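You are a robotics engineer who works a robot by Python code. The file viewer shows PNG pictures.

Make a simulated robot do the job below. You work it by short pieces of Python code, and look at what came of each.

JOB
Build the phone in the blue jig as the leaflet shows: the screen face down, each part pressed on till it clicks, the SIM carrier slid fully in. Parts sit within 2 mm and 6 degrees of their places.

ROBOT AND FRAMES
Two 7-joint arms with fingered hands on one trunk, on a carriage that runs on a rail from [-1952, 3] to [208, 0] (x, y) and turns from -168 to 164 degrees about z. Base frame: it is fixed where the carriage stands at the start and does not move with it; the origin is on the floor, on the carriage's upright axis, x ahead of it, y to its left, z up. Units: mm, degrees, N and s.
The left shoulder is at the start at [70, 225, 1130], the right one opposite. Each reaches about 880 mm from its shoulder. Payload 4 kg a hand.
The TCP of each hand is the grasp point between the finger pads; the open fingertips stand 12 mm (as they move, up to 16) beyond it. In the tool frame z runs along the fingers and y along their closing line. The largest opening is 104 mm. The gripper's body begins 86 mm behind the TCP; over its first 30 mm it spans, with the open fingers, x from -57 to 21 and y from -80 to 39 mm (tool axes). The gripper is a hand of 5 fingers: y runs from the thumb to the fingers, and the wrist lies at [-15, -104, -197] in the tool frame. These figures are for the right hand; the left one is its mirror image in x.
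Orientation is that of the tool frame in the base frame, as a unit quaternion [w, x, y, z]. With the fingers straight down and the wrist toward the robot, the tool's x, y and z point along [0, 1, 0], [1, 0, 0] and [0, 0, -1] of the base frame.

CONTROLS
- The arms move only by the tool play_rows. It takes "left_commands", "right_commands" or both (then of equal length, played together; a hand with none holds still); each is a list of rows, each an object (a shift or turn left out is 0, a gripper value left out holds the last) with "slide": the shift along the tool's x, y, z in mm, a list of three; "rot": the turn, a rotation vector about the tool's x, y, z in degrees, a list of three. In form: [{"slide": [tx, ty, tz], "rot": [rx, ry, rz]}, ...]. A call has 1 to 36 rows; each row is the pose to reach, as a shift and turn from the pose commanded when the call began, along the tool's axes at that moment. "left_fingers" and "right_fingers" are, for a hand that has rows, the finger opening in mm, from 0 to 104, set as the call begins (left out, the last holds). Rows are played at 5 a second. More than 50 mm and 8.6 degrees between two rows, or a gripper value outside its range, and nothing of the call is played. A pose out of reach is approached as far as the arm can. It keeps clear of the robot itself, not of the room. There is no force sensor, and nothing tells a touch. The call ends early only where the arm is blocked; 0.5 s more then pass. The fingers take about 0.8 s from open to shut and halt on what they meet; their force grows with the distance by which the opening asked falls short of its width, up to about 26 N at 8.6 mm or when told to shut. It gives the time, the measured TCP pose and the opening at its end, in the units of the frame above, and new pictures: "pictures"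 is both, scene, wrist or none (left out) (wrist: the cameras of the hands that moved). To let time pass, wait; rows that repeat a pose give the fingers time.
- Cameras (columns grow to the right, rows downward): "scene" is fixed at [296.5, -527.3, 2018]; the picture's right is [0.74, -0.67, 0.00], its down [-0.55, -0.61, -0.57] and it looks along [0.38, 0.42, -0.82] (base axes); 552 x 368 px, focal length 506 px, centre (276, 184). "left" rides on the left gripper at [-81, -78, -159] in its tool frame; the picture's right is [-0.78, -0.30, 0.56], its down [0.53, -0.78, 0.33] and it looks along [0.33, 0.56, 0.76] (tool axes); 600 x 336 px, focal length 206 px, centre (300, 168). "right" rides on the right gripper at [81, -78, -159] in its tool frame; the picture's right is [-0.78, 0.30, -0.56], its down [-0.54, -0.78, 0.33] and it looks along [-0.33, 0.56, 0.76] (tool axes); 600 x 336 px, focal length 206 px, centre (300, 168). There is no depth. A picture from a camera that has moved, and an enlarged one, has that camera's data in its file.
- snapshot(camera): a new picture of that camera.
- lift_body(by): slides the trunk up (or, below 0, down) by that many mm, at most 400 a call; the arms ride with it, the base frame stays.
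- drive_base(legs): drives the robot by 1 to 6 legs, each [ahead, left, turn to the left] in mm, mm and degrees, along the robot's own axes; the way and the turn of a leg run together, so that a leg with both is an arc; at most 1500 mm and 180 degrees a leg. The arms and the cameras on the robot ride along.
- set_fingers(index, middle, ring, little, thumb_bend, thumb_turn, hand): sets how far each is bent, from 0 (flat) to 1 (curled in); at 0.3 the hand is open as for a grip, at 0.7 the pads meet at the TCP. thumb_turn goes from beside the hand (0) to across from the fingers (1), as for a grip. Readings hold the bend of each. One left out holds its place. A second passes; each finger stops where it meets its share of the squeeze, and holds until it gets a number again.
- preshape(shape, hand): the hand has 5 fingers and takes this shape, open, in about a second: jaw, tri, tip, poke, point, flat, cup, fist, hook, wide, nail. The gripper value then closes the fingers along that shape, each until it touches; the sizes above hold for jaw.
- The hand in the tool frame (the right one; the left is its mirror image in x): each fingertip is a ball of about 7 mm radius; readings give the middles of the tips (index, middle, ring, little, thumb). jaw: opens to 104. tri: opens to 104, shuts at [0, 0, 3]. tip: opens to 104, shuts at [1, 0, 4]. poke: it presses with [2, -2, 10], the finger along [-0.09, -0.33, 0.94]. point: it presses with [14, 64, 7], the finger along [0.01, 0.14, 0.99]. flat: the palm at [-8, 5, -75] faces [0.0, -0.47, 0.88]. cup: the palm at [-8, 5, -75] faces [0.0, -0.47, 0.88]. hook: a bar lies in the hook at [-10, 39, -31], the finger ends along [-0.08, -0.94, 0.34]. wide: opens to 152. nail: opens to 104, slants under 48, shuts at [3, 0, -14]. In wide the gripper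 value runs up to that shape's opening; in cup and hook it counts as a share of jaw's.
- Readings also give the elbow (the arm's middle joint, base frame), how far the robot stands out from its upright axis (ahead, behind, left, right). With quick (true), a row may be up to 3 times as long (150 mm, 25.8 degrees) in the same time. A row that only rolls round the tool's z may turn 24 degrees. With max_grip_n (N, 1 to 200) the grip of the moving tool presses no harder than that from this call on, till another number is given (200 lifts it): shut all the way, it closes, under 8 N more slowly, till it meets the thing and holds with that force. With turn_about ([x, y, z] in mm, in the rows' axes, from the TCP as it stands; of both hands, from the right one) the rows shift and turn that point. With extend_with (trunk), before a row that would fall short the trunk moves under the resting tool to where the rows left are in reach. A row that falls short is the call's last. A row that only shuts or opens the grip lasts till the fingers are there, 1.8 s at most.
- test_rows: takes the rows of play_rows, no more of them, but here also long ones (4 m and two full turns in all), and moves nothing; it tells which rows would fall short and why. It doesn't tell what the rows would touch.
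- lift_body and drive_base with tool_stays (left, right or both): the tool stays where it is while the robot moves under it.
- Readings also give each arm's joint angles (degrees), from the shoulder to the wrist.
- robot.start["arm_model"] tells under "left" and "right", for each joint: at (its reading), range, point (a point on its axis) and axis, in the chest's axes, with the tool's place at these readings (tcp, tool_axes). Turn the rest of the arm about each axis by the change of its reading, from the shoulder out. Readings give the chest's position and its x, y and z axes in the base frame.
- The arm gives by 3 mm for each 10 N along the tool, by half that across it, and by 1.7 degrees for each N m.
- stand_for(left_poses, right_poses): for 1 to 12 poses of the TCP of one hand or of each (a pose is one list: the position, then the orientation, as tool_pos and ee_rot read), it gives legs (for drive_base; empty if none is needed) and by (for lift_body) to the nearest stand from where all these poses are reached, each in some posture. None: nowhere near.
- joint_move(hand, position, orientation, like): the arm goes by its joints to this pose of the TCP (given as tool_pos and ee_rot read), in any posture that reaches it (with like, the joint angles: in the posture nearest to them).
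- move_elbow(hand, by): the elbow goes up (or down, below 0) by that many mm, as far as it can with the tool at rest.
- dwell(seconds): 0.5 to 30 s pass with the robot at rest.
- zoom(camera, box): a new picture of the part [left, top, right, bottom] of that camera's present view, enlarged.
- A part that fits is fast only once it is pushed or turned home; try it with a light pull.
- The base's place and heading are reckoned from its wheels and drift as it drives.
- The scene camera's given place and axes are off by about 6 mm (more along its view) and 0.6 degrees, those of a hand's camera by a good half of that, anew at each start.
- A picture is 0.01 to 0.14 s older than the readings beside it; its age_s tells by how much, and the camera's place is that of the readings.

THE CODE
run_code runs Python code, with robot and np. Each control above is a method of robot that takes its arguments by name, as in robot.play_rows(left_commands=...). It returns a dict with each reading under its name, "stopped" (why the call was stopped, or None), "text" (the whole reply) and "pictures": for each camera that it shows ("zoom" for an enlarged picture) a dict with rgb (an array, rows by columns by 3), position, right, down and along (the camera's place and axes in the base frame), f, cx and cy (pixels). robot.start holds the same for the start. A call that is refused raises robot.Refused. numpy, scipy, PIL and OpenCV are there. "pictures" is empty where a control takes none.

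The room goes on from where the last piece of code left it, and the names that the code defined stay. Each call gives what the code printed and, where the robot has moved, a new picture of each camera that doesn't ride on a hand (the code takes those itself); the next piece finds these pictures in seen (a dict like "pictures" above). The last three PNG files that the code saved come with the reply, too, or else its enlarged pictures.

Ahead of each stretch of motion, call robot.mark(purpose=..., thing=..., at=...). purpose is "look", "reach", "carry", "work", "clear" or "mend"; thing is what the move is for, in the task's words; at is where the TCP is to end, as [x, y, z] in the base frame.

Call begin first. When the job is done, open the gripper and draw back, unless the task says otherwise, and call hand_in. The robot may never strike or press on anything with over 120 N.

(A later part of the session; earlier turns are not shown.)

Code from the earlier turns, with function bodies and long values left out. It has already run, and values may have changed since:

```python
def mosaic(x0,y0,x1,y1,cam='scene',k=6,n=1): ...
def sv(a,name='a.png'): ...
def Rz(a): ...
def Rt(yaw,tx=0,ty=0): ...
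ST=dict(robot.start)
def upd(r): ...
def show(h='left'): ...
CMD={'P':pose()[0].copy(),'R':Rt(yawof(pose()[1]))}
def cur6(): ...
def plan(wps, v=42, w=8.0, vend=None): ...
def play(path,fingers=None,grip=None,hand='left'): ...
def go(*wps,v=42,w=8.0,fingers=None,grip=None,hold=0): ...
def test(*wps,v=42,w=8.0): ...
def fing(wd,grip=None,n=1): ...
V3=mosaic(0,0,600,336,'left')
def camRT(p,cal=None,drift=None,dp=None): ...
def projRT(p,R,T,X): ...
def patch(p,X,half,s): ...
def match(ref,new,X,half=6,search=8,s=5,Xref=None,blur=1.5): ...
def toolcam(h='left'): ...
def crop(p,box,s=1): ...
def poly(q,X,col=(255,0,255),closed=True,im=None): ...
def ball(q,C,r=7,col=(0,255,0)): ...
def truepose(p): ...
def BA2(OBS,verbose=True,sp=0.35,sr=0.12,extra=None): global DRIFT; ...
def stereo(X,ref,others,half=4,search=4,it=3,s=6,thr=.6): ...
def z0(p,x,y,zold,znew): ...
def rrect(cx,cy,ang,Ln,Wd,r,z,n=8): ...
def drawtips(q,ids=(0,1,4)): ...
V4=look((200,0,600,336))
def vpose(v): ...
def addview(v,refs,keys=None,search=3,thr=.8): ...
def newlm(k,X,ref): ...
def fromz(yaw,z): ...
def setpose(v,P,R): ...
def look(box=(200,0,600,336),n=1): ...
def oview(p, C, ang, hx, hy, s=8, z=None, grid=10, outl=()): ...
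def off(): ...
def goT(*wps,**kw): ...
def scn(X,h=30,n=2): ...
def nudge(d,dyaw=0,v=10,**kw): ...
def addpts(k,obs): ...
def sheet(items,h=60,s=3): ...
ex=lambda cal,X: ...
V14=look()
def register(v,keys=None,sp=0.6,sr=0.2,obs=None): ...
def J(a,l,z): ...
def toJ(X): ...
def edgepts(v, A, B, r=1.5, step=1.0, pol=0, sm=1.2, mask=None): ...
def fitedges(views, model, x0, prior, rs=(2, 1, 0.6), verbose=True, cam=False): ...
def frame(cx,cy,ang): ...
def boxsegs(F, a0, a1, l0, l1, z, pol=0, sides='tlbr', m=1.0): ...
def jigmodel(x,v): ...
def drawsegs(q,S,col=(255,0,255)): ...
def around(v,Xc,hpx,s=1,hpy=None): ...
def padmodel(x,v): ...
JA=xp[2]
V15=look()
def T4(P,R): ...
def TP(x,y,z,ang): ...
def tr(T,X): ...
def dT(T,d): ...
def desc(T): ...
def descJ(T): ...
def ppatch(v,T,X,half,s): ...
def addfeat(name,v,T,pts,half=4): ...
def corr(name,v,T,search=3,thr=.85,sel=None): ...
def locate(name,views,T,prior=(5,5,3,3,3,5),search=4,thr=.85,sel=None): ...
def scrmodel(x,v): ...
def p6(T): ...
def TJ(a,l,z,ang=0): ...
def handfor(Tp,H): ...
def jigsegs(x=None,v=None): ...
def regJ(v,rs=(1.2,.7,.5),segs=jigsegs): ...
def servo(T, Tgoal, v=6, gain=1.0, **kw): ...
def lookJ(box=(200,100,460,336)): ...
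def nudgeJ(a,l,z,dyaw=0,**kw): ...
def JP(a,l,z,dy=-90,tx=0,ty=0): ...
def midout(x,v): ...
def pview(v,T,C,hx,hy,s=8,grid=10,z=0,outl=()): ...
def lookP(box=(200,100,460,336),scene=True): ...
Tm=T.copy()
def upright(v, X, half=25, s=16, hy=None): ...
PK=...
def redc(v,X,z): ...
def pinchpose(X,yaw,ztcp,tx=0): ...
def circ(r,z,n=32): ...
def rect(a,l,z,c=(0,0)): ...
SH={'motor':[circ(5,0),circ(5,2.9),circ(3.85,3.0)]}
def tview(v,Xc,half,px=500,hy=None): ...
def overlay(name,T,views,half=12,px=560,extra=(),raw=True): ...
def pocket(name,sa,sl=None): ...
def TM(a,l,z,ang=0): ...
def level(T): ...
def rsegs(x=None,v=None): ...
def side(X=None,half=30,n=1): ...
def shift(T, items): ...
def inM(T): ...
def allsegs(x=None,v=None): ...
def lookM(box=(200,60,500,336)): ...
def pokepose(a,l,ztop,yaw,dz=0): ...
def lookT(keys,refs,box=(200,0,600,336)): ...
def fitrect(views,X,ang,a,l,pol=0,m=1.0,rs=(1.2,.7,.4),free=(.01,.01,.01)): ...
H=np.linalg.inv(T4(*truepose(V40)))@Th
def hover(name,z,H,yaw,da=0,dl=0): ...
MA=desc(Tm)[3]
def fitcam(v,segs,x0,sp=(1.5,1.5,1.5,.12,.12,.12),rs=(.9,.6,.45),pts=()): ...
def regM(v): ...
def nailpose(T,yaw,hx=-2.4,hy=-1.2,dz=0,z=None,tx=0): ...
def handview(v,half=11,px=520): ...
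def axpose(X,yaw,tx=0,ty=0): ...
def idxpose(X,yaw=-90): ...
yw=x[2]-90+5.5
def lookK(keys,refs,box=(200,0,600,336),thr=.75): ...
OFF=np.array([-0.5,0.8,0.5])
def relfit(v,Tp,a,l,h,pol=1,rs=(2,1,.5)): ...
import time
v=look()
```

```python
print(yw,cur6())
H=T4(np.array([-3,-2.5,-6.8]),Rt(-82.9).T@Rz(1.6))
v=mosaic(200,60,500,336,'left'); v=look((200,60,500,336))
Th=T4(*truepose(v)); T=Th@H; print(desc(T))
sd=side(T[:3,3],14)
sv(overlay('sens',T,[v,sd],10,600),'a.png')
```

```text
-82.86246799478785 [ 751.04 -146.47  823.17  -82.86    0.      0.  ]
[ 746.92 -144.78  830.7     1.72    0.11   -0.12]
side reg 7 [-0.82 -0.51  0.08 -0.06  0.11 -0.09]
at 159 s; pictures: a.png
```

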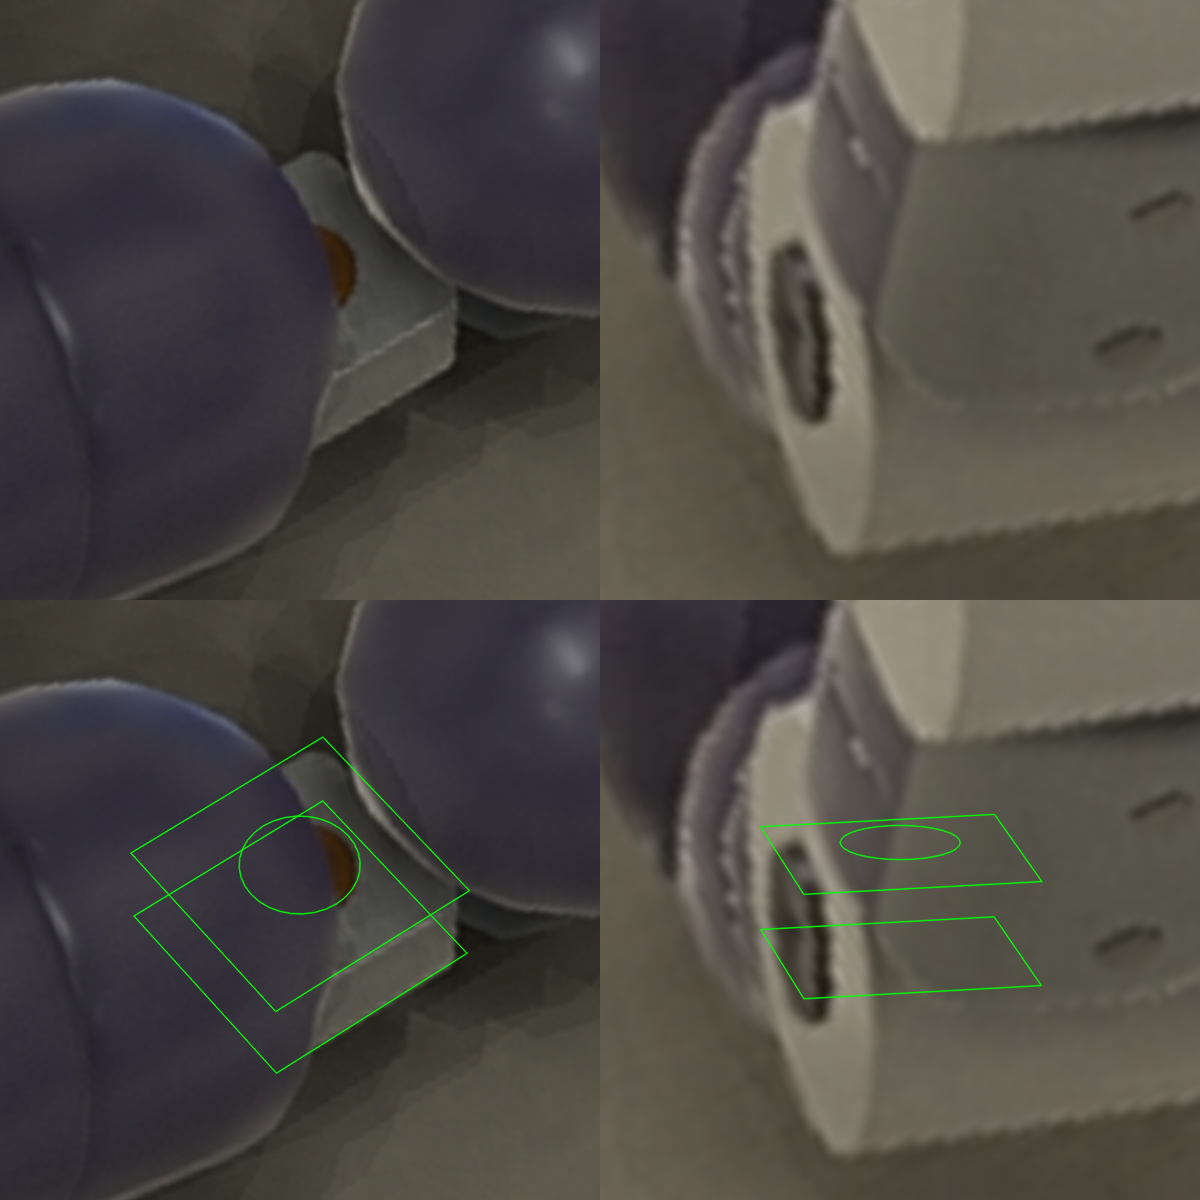

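```python
yw=MA-84.5
hv=hover('sens',8,H,yw); print(hv)
robot.mark(purpose='carry',thing='sensor',at=hv[:3])
goT([752,-147,848,-82],[775,-160,872,-81],[hv[0]-15,hv[1]+2,872,yw],hv,v=30)
time.sleep(1)
V55=lookM(); T=T4(*truepose(V55))@H; print(inM(T))
sd=side(T[:3,3],14)
sv(overlay('sens',T,[V55,sd],11,600,extra=pocket('sens',8.7)),'a.png')
```

```text
[np.float64(965.5101691310573), np.float64(-227.85313038447808), np.float64(850.4348788184648), np.float64(-76.25639742304315)]
t 161.9 at [ 965.  -227.7  852.1] err [-1.01  0.95  2.17] rot err [-0.13  0.1  -0.08] w 3.1
regM pts 7 inl 68 dp [ 0.21 -0.48 -0.91  0.04  0.04  0.09] true [ 965.21 -228.18  851.19] -cmd [-0.8   0.47  1.25]
[ 74.12 -10.42   8.76   0.01   0.03  -0.02]
at 162 s; pictures: scene, a.png
```

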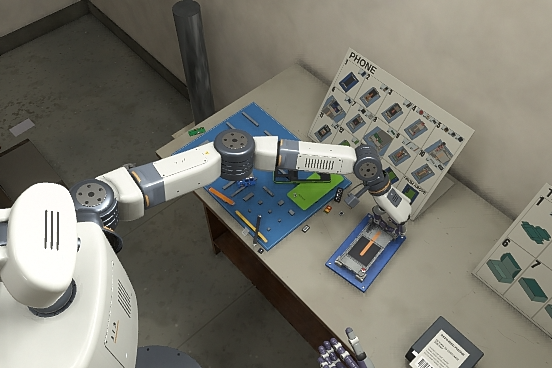

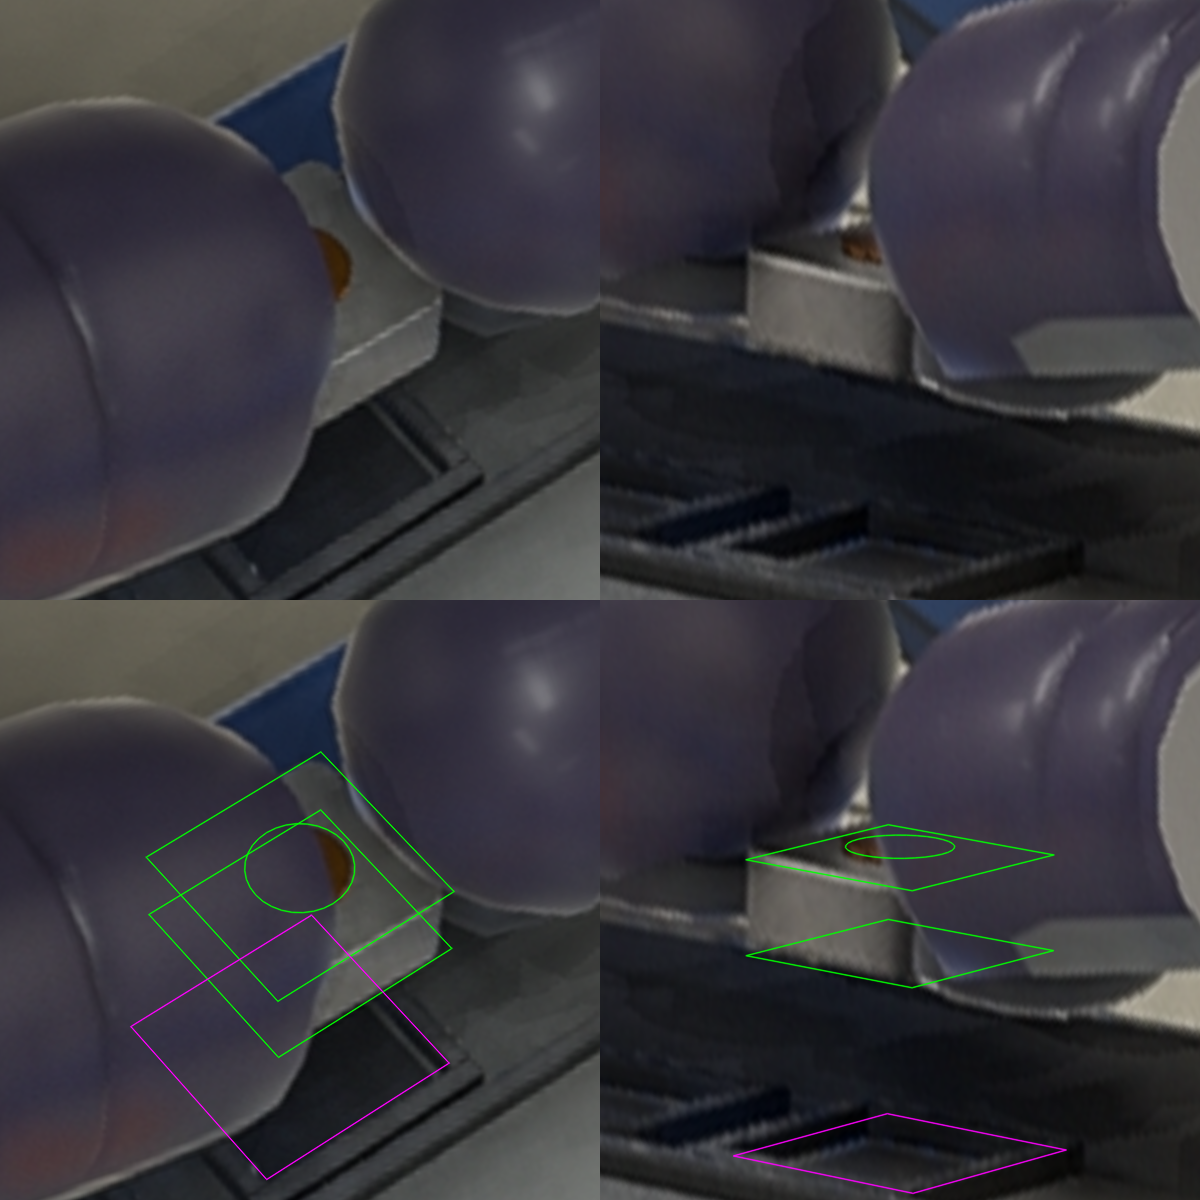

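```python
servo(T,TM(*PK['sens'],3.9),v=8)
time.sleep(1)
V56=lookM(); T=T4(*truepose(V56))@H; print(inM(T))
sd=side(T[:3,3],14)
sv(overlay('sens',T,[V56,sd],11,600,extra=pocket('sens',8.7)),'a.png')
```

```text
t 162.6 at [ 965.1 -228.2  846.6] err [-1.19  0.14  1.52] rot err [-0.25  0.   -0.07] w 1.9
regM pts 7 inl 65 dp [ 0.74  0.01 -0.31 -0.17  0.18  0.23] true [ 965.84 -228.19  846.29] -cmd [-0.45  0.15  1.21]
[ 74.75 -10.49   3.85   0.16   0.1   -0.33]
at 163 s; pictures: scene, a.png
```

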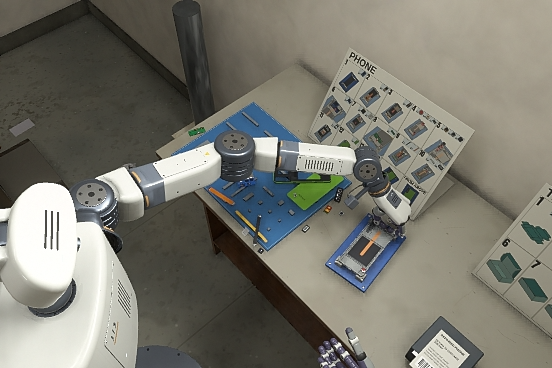

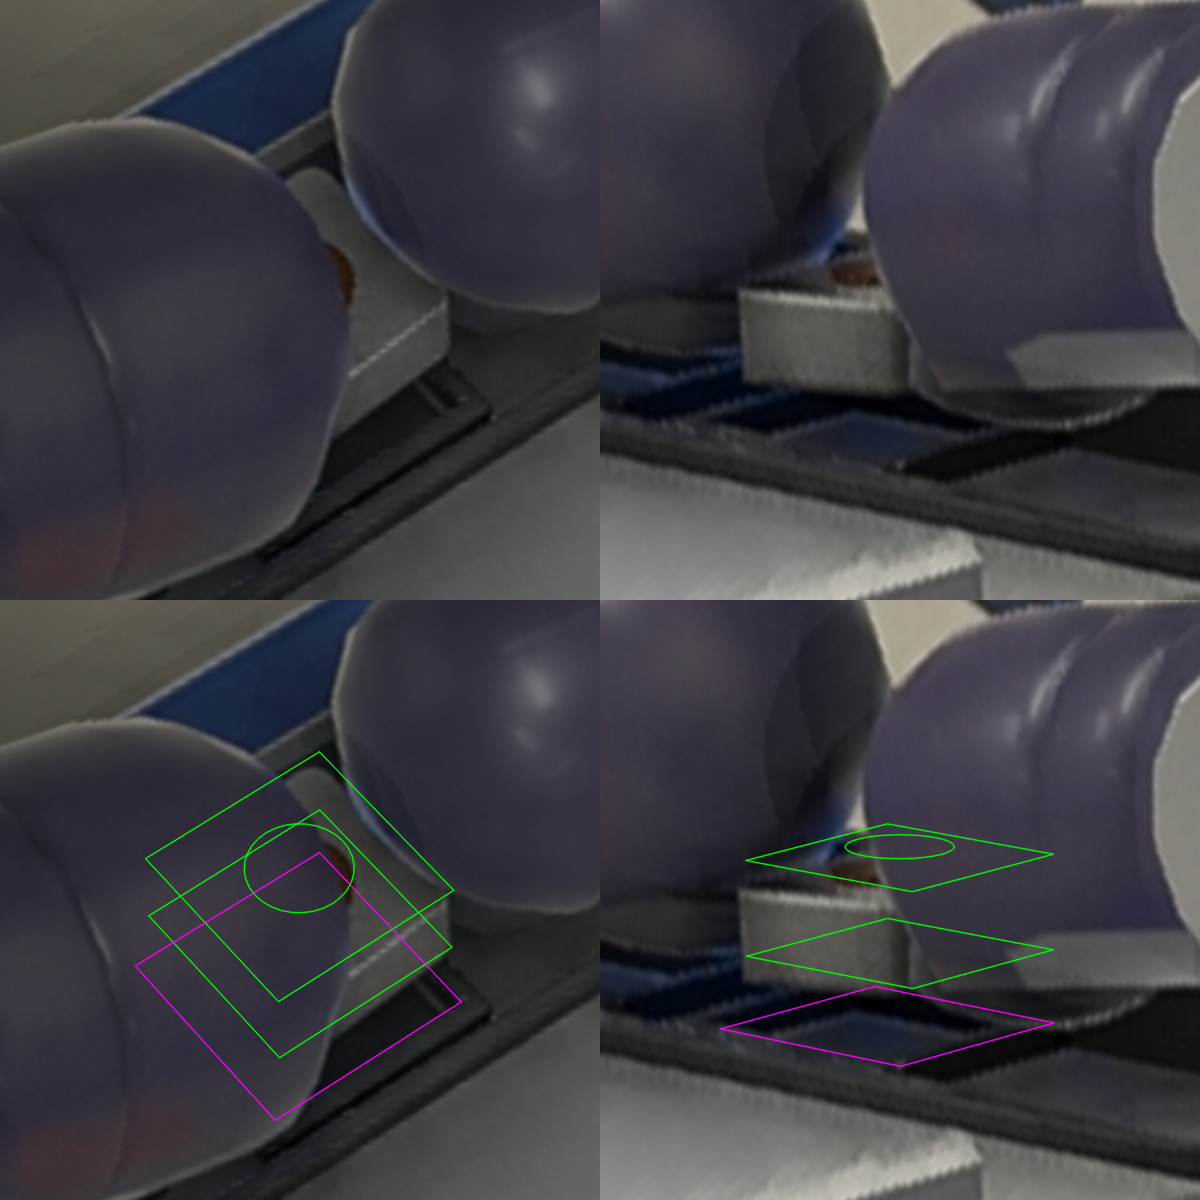

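```python
robot.mark(purpose='clear',thing='sensor',at=list(CMD['P']+[0,0,35]))
fing(12)
time.sleep(1)
V57=lookM(); T=TM(*PK['sens'],1.1)
sd=side(T[:3,3],14)
sv(overlay('sens',T,[V57,sd],11,600,extra=pocket('sens',8.7)),'a.png')
```

```text
w 12.0 [[-5.3, 12.9, -13.8], [8.7, -3.3, -54.5], [24.7, -5.2, -62.1], [37.2, -6.0, -69.2], [-3.5, -16.1, -14.8]] [-1.49  0.34  1.32]
regM pts 7 inl 63 dp [ 0.69 -0.17 -0.12  0.12 -0.15  0.03] true [ 965.49 -228.17  846.28] -cmd [-0.8   0.17  1.2 ]
at 164 s; pictures: scene, a.png
```

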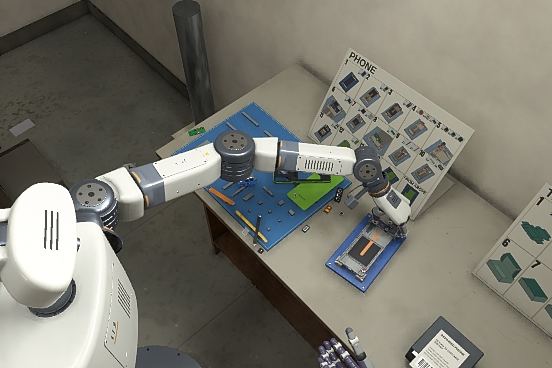

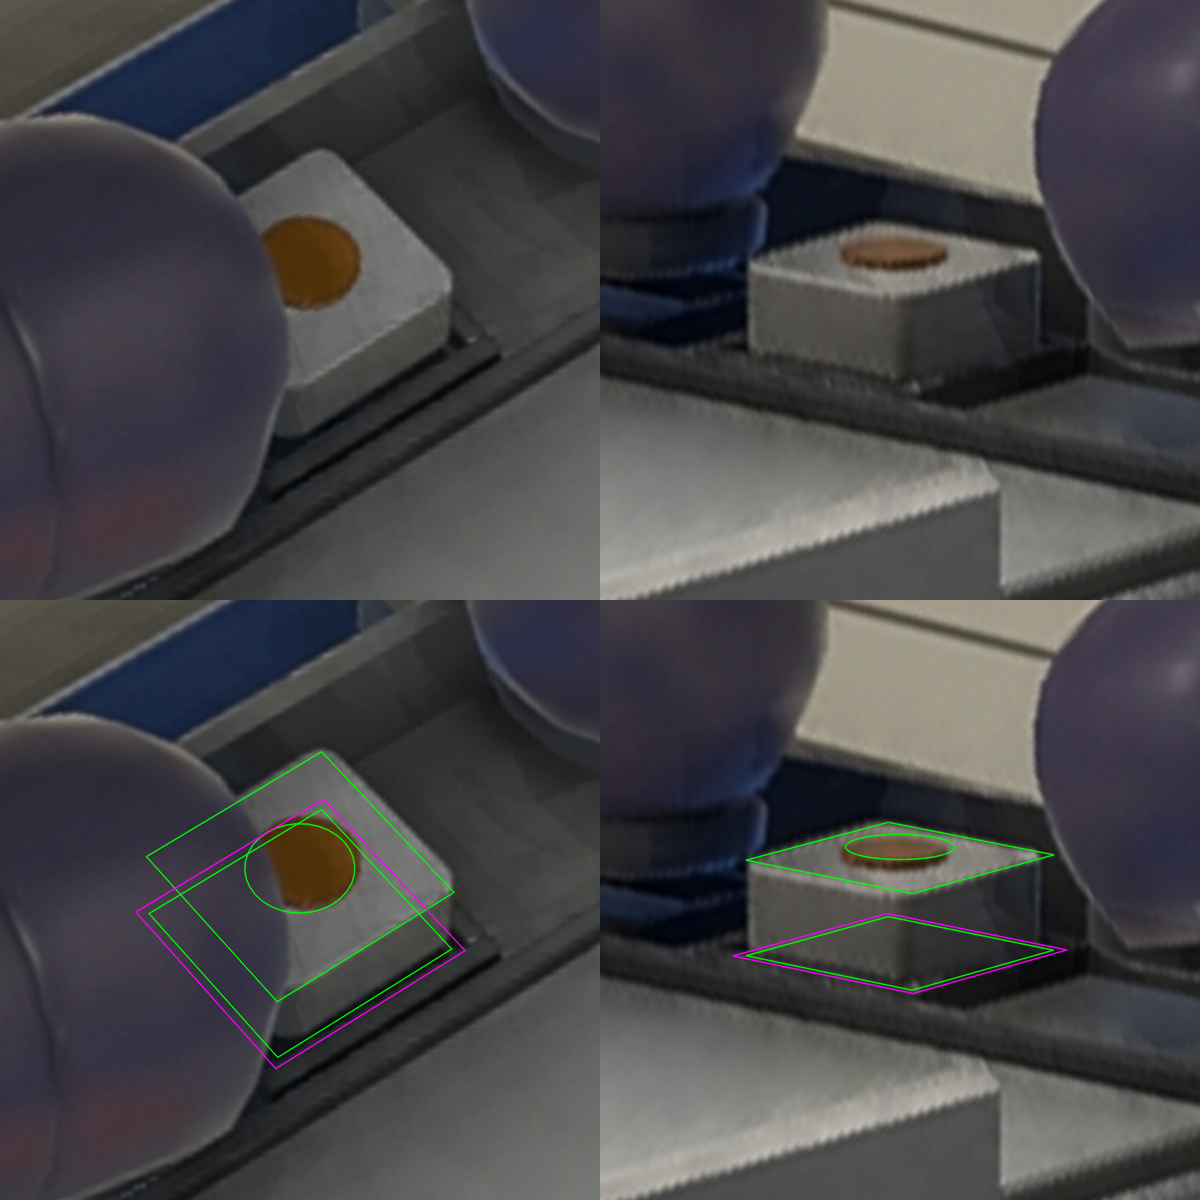

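```python
SDb=sd
OFF=np.array([-0.7,0.3,1.0])
pp=pokepose(73.7,-11.2,5.0,yw,3); print(pp)
go([*(CMD['P'][:2]),880,yw],v=40)
upd(robot.preshape(shape='poke',hand='left'))
robot.mark(purpose='work',thing='sensor',at=pokepose(73.7,-11.2,5.0,yw,0)[:3])
goT(pp,v=30)
time.sleep(1)
V58=lookM(); P,R=truepose(V58); print(ST['left_fingertips'][0]); ball=P+R@np.array(ST['left_fingertips'][0]); print(tr(np.linalg.inv(Tm),ball))
sd=side(T[:3,3],14)
sv(overlay('sens',T,[V58,sd],14,600,extra=pocket('sens',8.7),raw=False),'a.png')
```

```text
[np.float64(962.4140724309948), np.float64(-223.32850920862975), np.float64(867.937183797599), np.float64(-76.25639742304315)]
t 164.7 at [ 967.1 -227.2  880.4] err [0.81 1.14 0.4 ] rot err [-0.23 -0.03 -0.08] w 12.3
t 167.0 at [ 964.1 -221.8  867.8] err [0.99 1.83 0.86] rot err [-0.23 -0.03 -0.08] w 0.0
regM pts 9 inl 86 dp [ 0.56  0.75 -0.28 -0.06  0.1   0.23] true [ 964.66 -221.05  867.52] -cmd [1.55 2.58 0.58]
[-2.0, 0.1, 2.8]
[75.81 -5.81 15.5 ]
side reg 7 [-0.53 -0.14 -0.21 -0.05  0.11 -0.08]
at 167 s; pictures: scene, a.png
```

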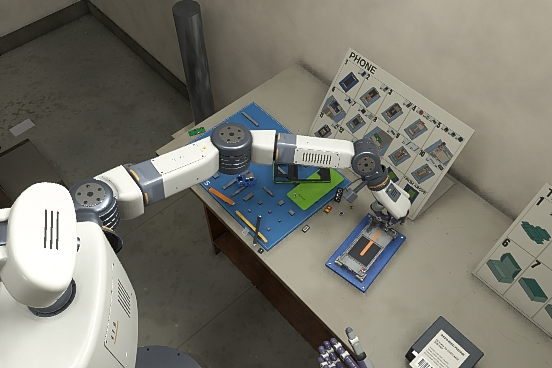

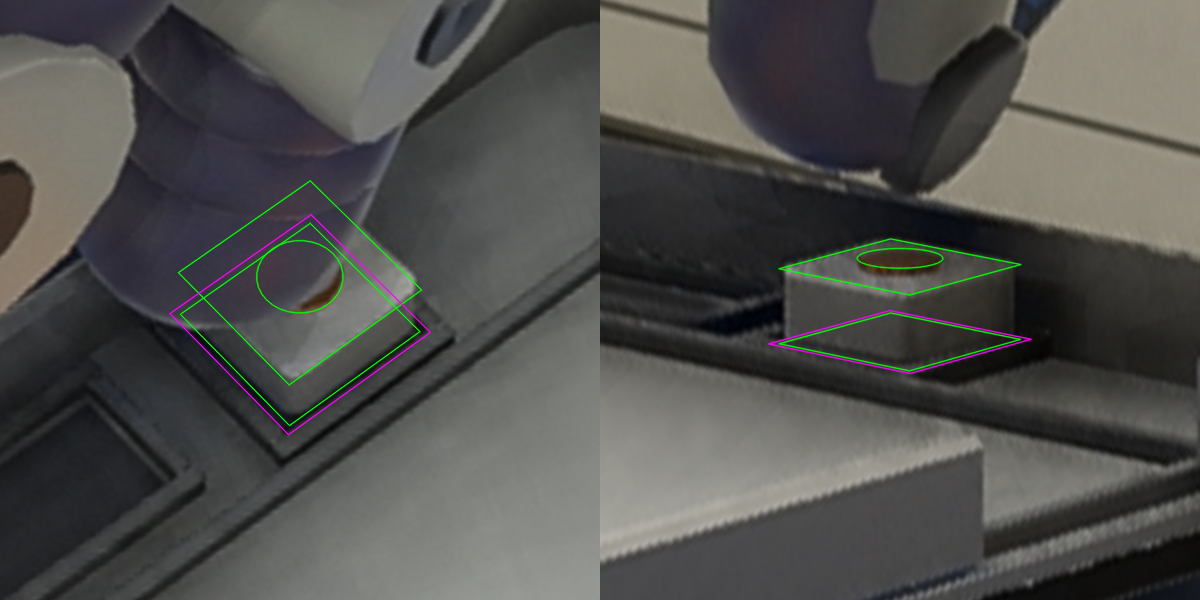

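```python
c=cur6(); d=Rz(JA)@np.array([-2.0,-3.0,0])
go(list(c+np.r_[d+[0,0,-1.5],0,0,0]),list(c+np.r_[d+[0,0,-10],0,0,0]),v=9,hold=1)
time.sleep(1)
V59=lookM(); P,R=truepose(V59); print(ST['left_fingertips'][0]); ball=P+R@np.array(ST['left_fingertips'][0]); print(tr(np.linalg.inv(Tm),ball))
sd=side(T[:3,3],14); T=TM(*PK['sens'],0)
sv(overlay('sens',T,[SDb,sd],10,600,extra=pocket('sens',8.7),raw=True),'a.png')
```

```text
t 167.7 at [ 962.3 -227.1  863.1] err [ 0.74 -0.22  6.16] rot err [-0.44 -0.17  0.04] w 0.0
regM pts 8 inl 76 dp [ 0.13  0.7  -0.5   0.1   0.    0.16] true [ 962.43 -226.4   862.6 ] -cmd [0.87 0.48 5.66]
[-2.3, -0.2, 2.7]
[ 72.53 -10.52  10.66]
side reg 7 [-1.04 -0.19  0.13 -0.04  0.07 -0.08]
at 168 s; pictures: scene, a.png
```

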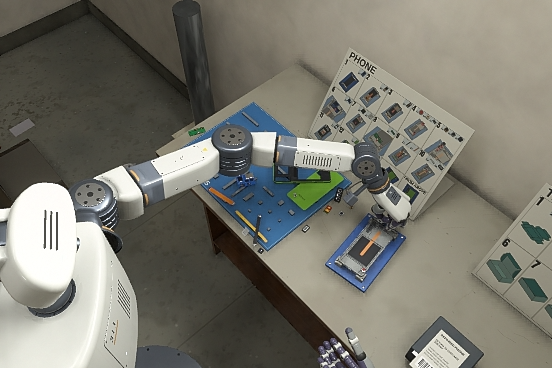

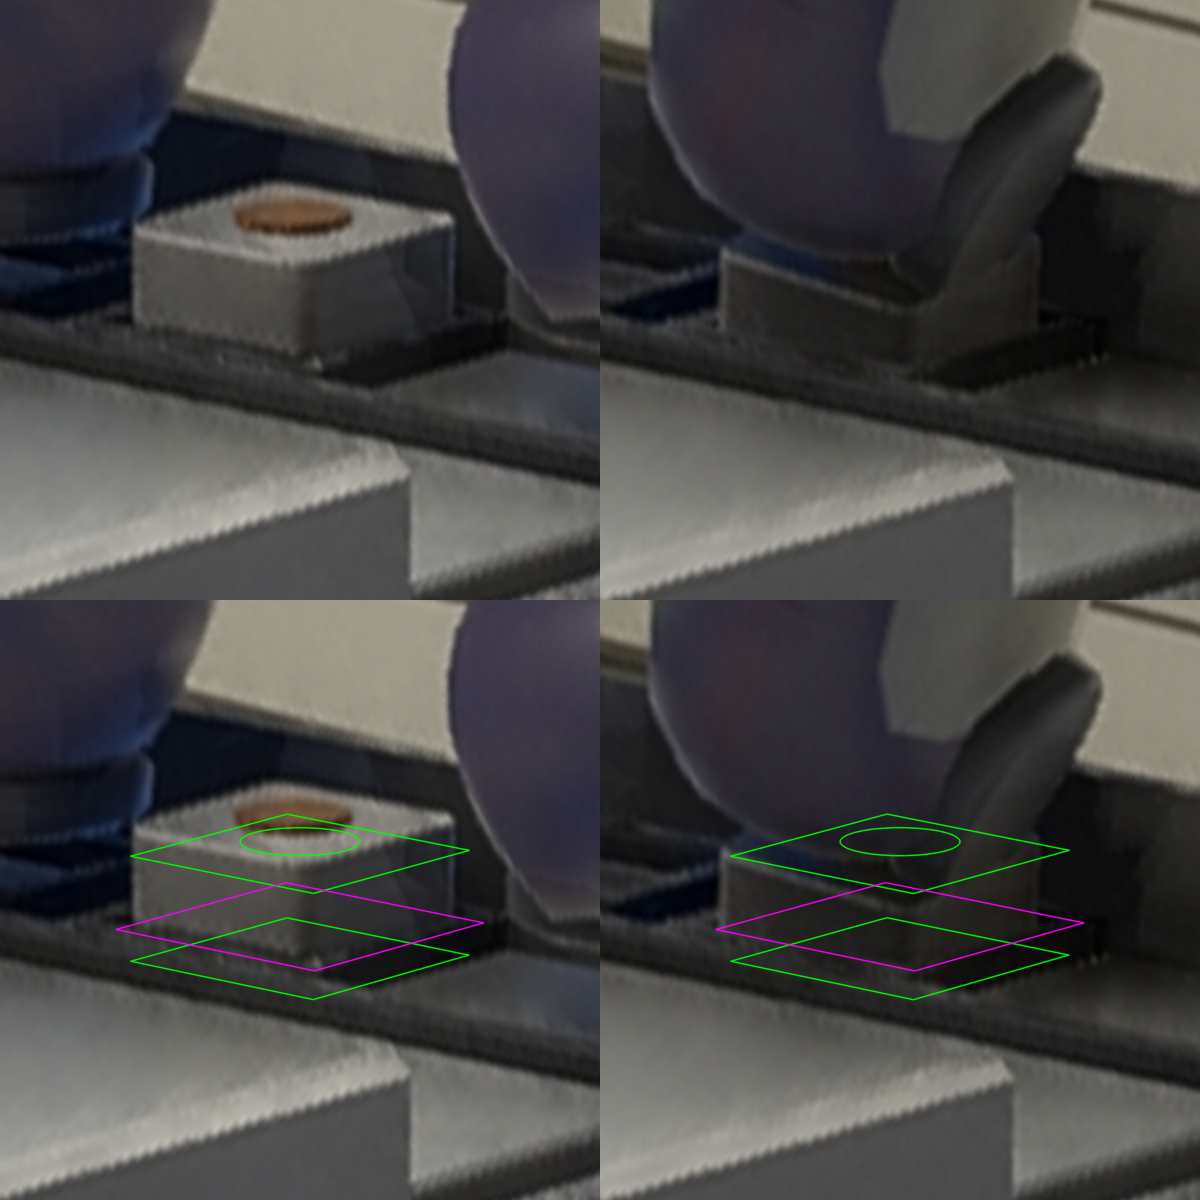

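```python
robot.mark(purpose='clear',thing='sensor',at=list(CMD['P']+[0,0,20]))
nudge([0,0,17],v=25)
time.sleep(1)
V60=lookM()
sd=side(T[:3,3],14); T=TM(*PK['sens'],0)
sv(overlay('sens',T,[SDb,sd,V60],10,500,extra=pocket('sens',8.7),raw=True),'a.png')
```

```text
t 168.3 at [ 961.  -226.6  875.1] err [-0.56  0.28  1.16] rot err [-0.23 -0.03 -0.08] w 0.0
regM pts 8 inl 84 dp [ 0.83  0.31  0.25 -0.01  0.08  0.16] true [ 961.83 -226.29  875.35] -cmd [0.27 0.59 1.41]
side reg 7 [-0.84 -0.22 -0.14 -0.03  0.1  -0.08]
at 168 s; pictures: scene, a.png
```

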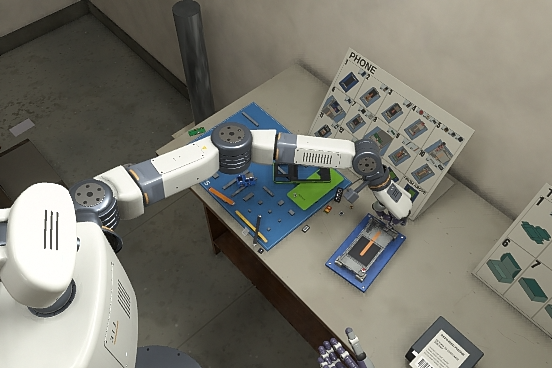

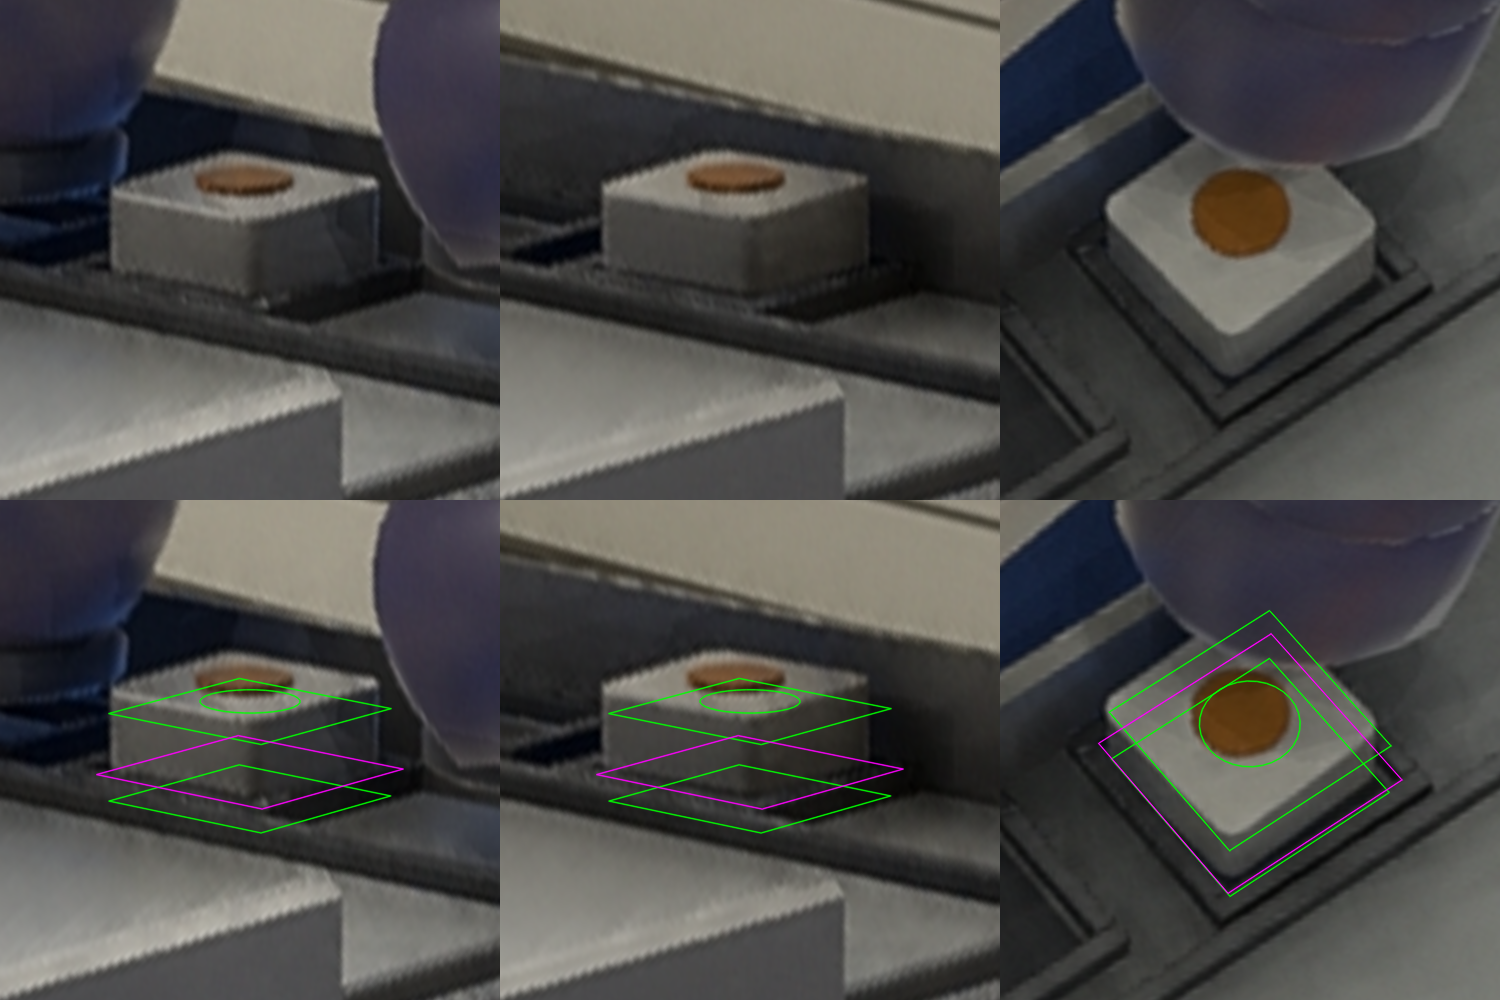

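```python
def ballM(v):
    P,R=truepose(v); return tr(np.linalg.inv(Tm),P+R@np.array(v['tips'][0]))
b=ballM(V60); print(b)
robot.mark(purpose='work',thing='sensor',at=list(CMD['P']+[1,1,-12]))
g=np.array([74.2,-8.5,13.6]); nudge(Tm[:3,:3]@(g-b),v=15)
time.sleep(1)
V61=lookM(); print(ballM(V61))
sd=side(T[:3,3],14)
sv(overlay('sens',TM(*PK['sens'],1.1),[sd,V61],10,500,extra=pocket('sens',8.7),raw=False),'a.png')
```

```text
[ 71.09 -10.11  23.41]
t 169.1 at [ 965.1 -226.2  865.6] err [ 0.71 -1.34  1.48] rot err [-0.23 -0.03 -0.08] w 0.0
regM pts 8 inl 85 dp [ 0.18  1.45 -0.79  0.01 -0.02  0.19] true [ 965.28 -224.75  864.81] -cmd [0.89 0.11 0.69]
[76.01 -9.55 12.28]
at 169 s; pictures: scene, a.png
```

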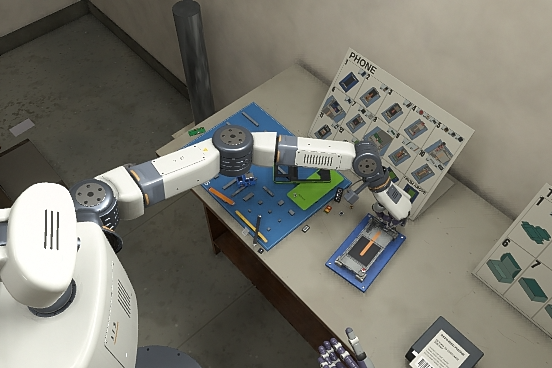

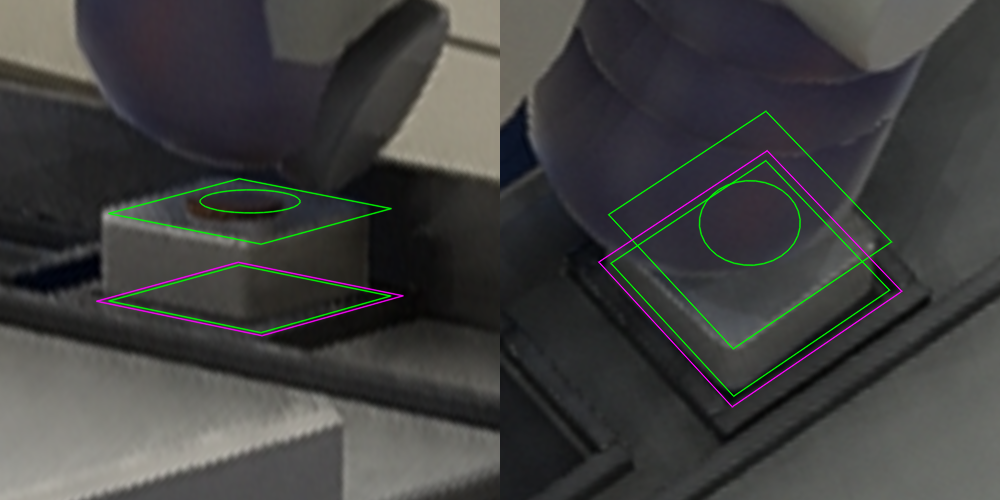

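```python
c=cur6(); d=Rz(JA)@np.array([-1.2,1.6,0])
go(list(c+np.r_[d+[0,0,0],0,0,0]),list(c+np.r_[d+[0,0,-7.5],0,0,0]),v=8,hold=1)
time.sleep(1)
V62=lookM(); print(ballM(V62))
sd2=side(T[:3,3],14); T=TM(*PK['sens'],0)
sv(overlay('sens',T,[SDb,sd2],10,600,extra=pocket('sens',8.7),raw=True),'a.png')
```

```text
t 170.2 at [ 962.  -224.9  861.7] err [-0.98 -1.46  5.08] rot err [-0.44 -0.17  0.04] w 0.0
regM pts 8 inl 70 dp [ 1.01  0.18  0.88 -0.01 -0.    0.01] true [ 963.01 -224.72  862.58] -cmd [ 0.03 -1.28  5.97]
[73.77 -9.21 10.05]
side reg 7 [-1.52  0.06  0.25 -0.06  0.05 -0.09]
at 170 s; pictures: scene, a.png
```

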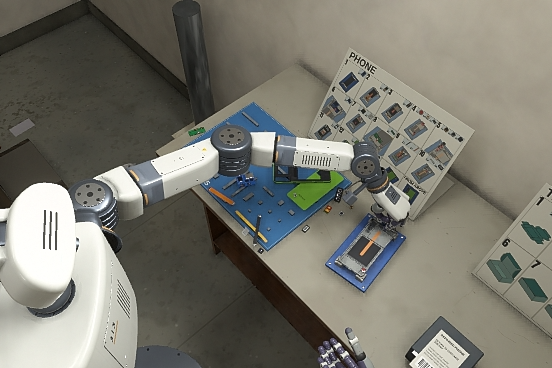

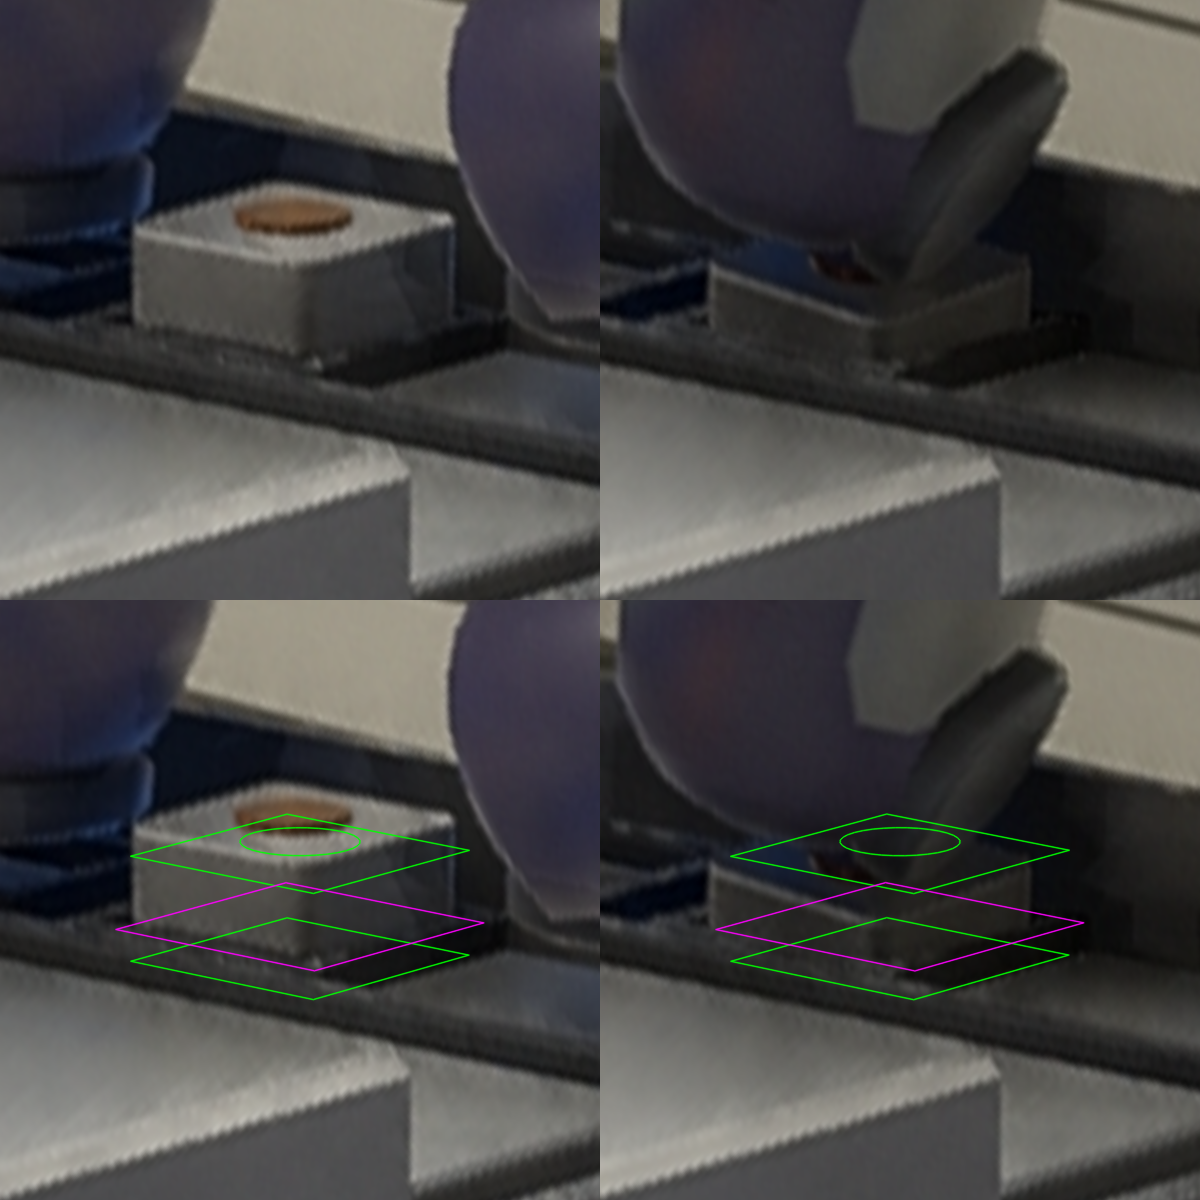

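```python
robot.mark(purpose='clear',thing='sensor',at=list(CMD['P']+[0,0,32]))
nudge([0,0,32],v=35)
time.sleep(1)
V63=lookM()
sd=side(T[:3,3],14); T=TM(*PK['sens'],0)
sv(overlay('sens',T,[SDb,sd,V63],10,500,extra=pocket('sens',8.7),raw=True),'a.png')
```

```text
t 171.2 at [ 962.7 -222.7  890.9] err [-0.28  0.74  2.28] rot err [-0.11 -0.01 -0.08] w 0.0
regM pts 11 inl 82 dp [-0.21 -0.2  -0.28 -0.    0.02 -0.09] true [ 962.49 -222.9   890.62] -cmd [-0.49  0.55  2.  ]
side reg 7 [-1.01 -0.29  0.03 -0.04  0.08 -0.11]
at 171 s; pictures: scene, a.png
```

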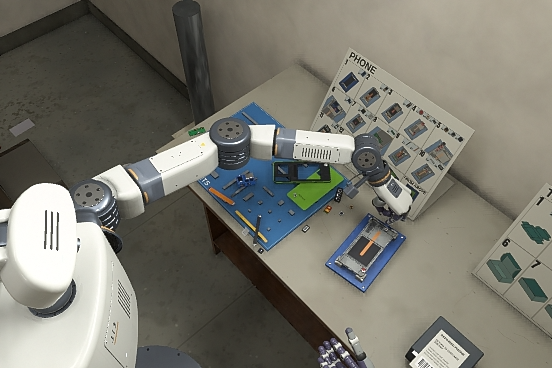

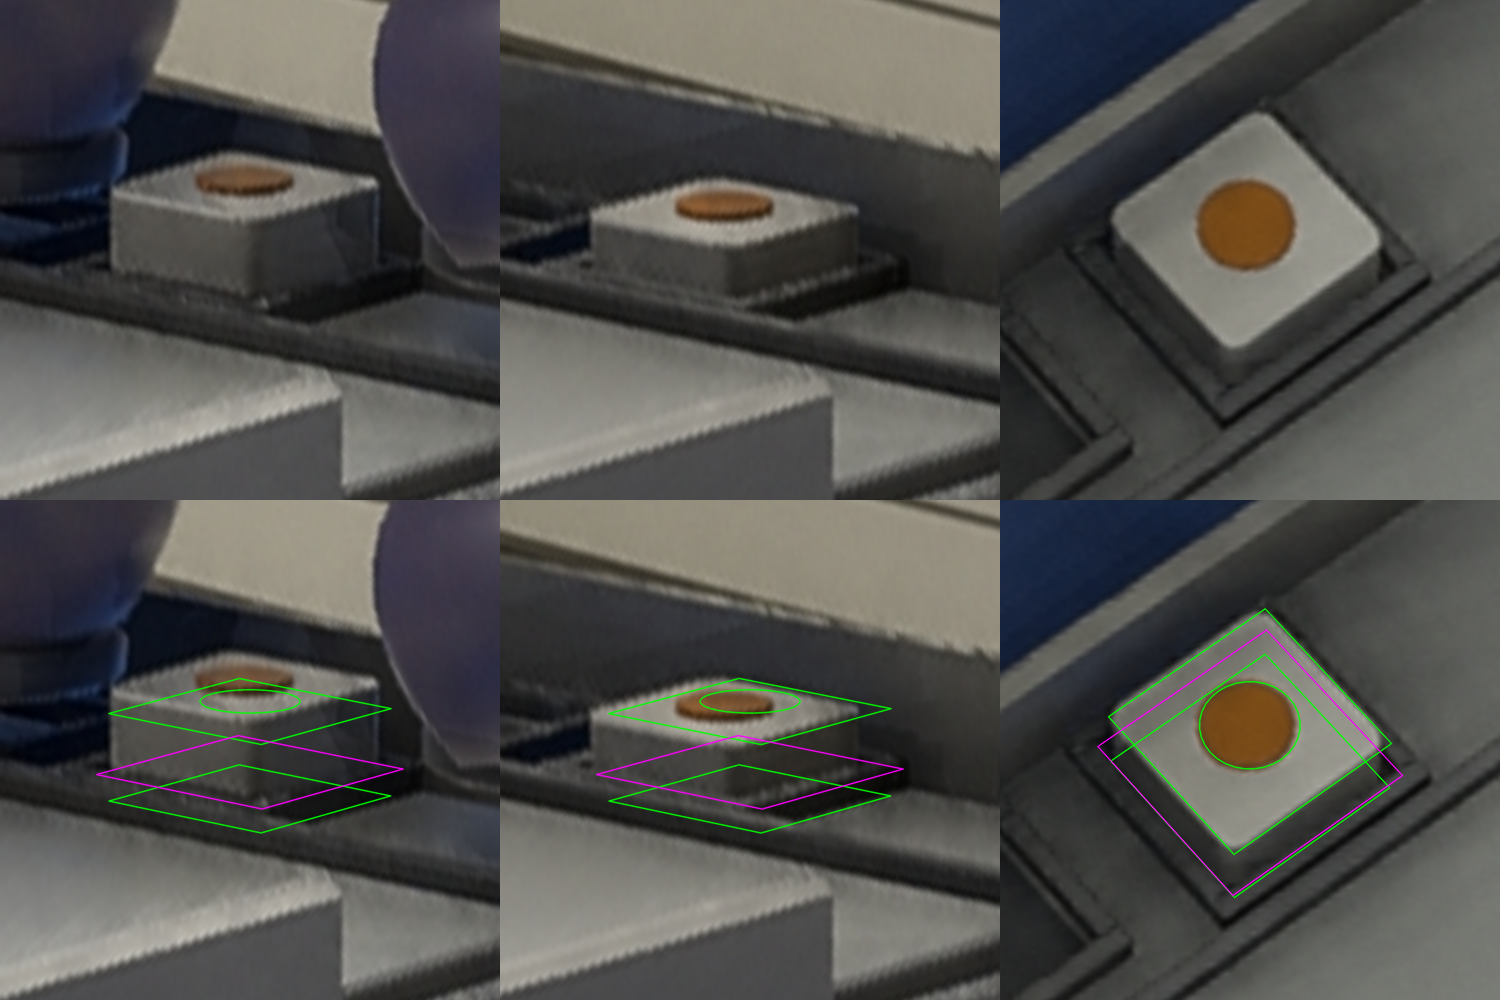

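```python
e=np.array([863,25,838.5])
ims=[oview(v,e,0,45,45,7) for v in [V14,V15,V3,V4]]
sv(np.vstack([np.hstack(ims[:2]),np.hstack(ims[2:])]),'a.png')
```

```text
at 171 s; pictures: a.png
```

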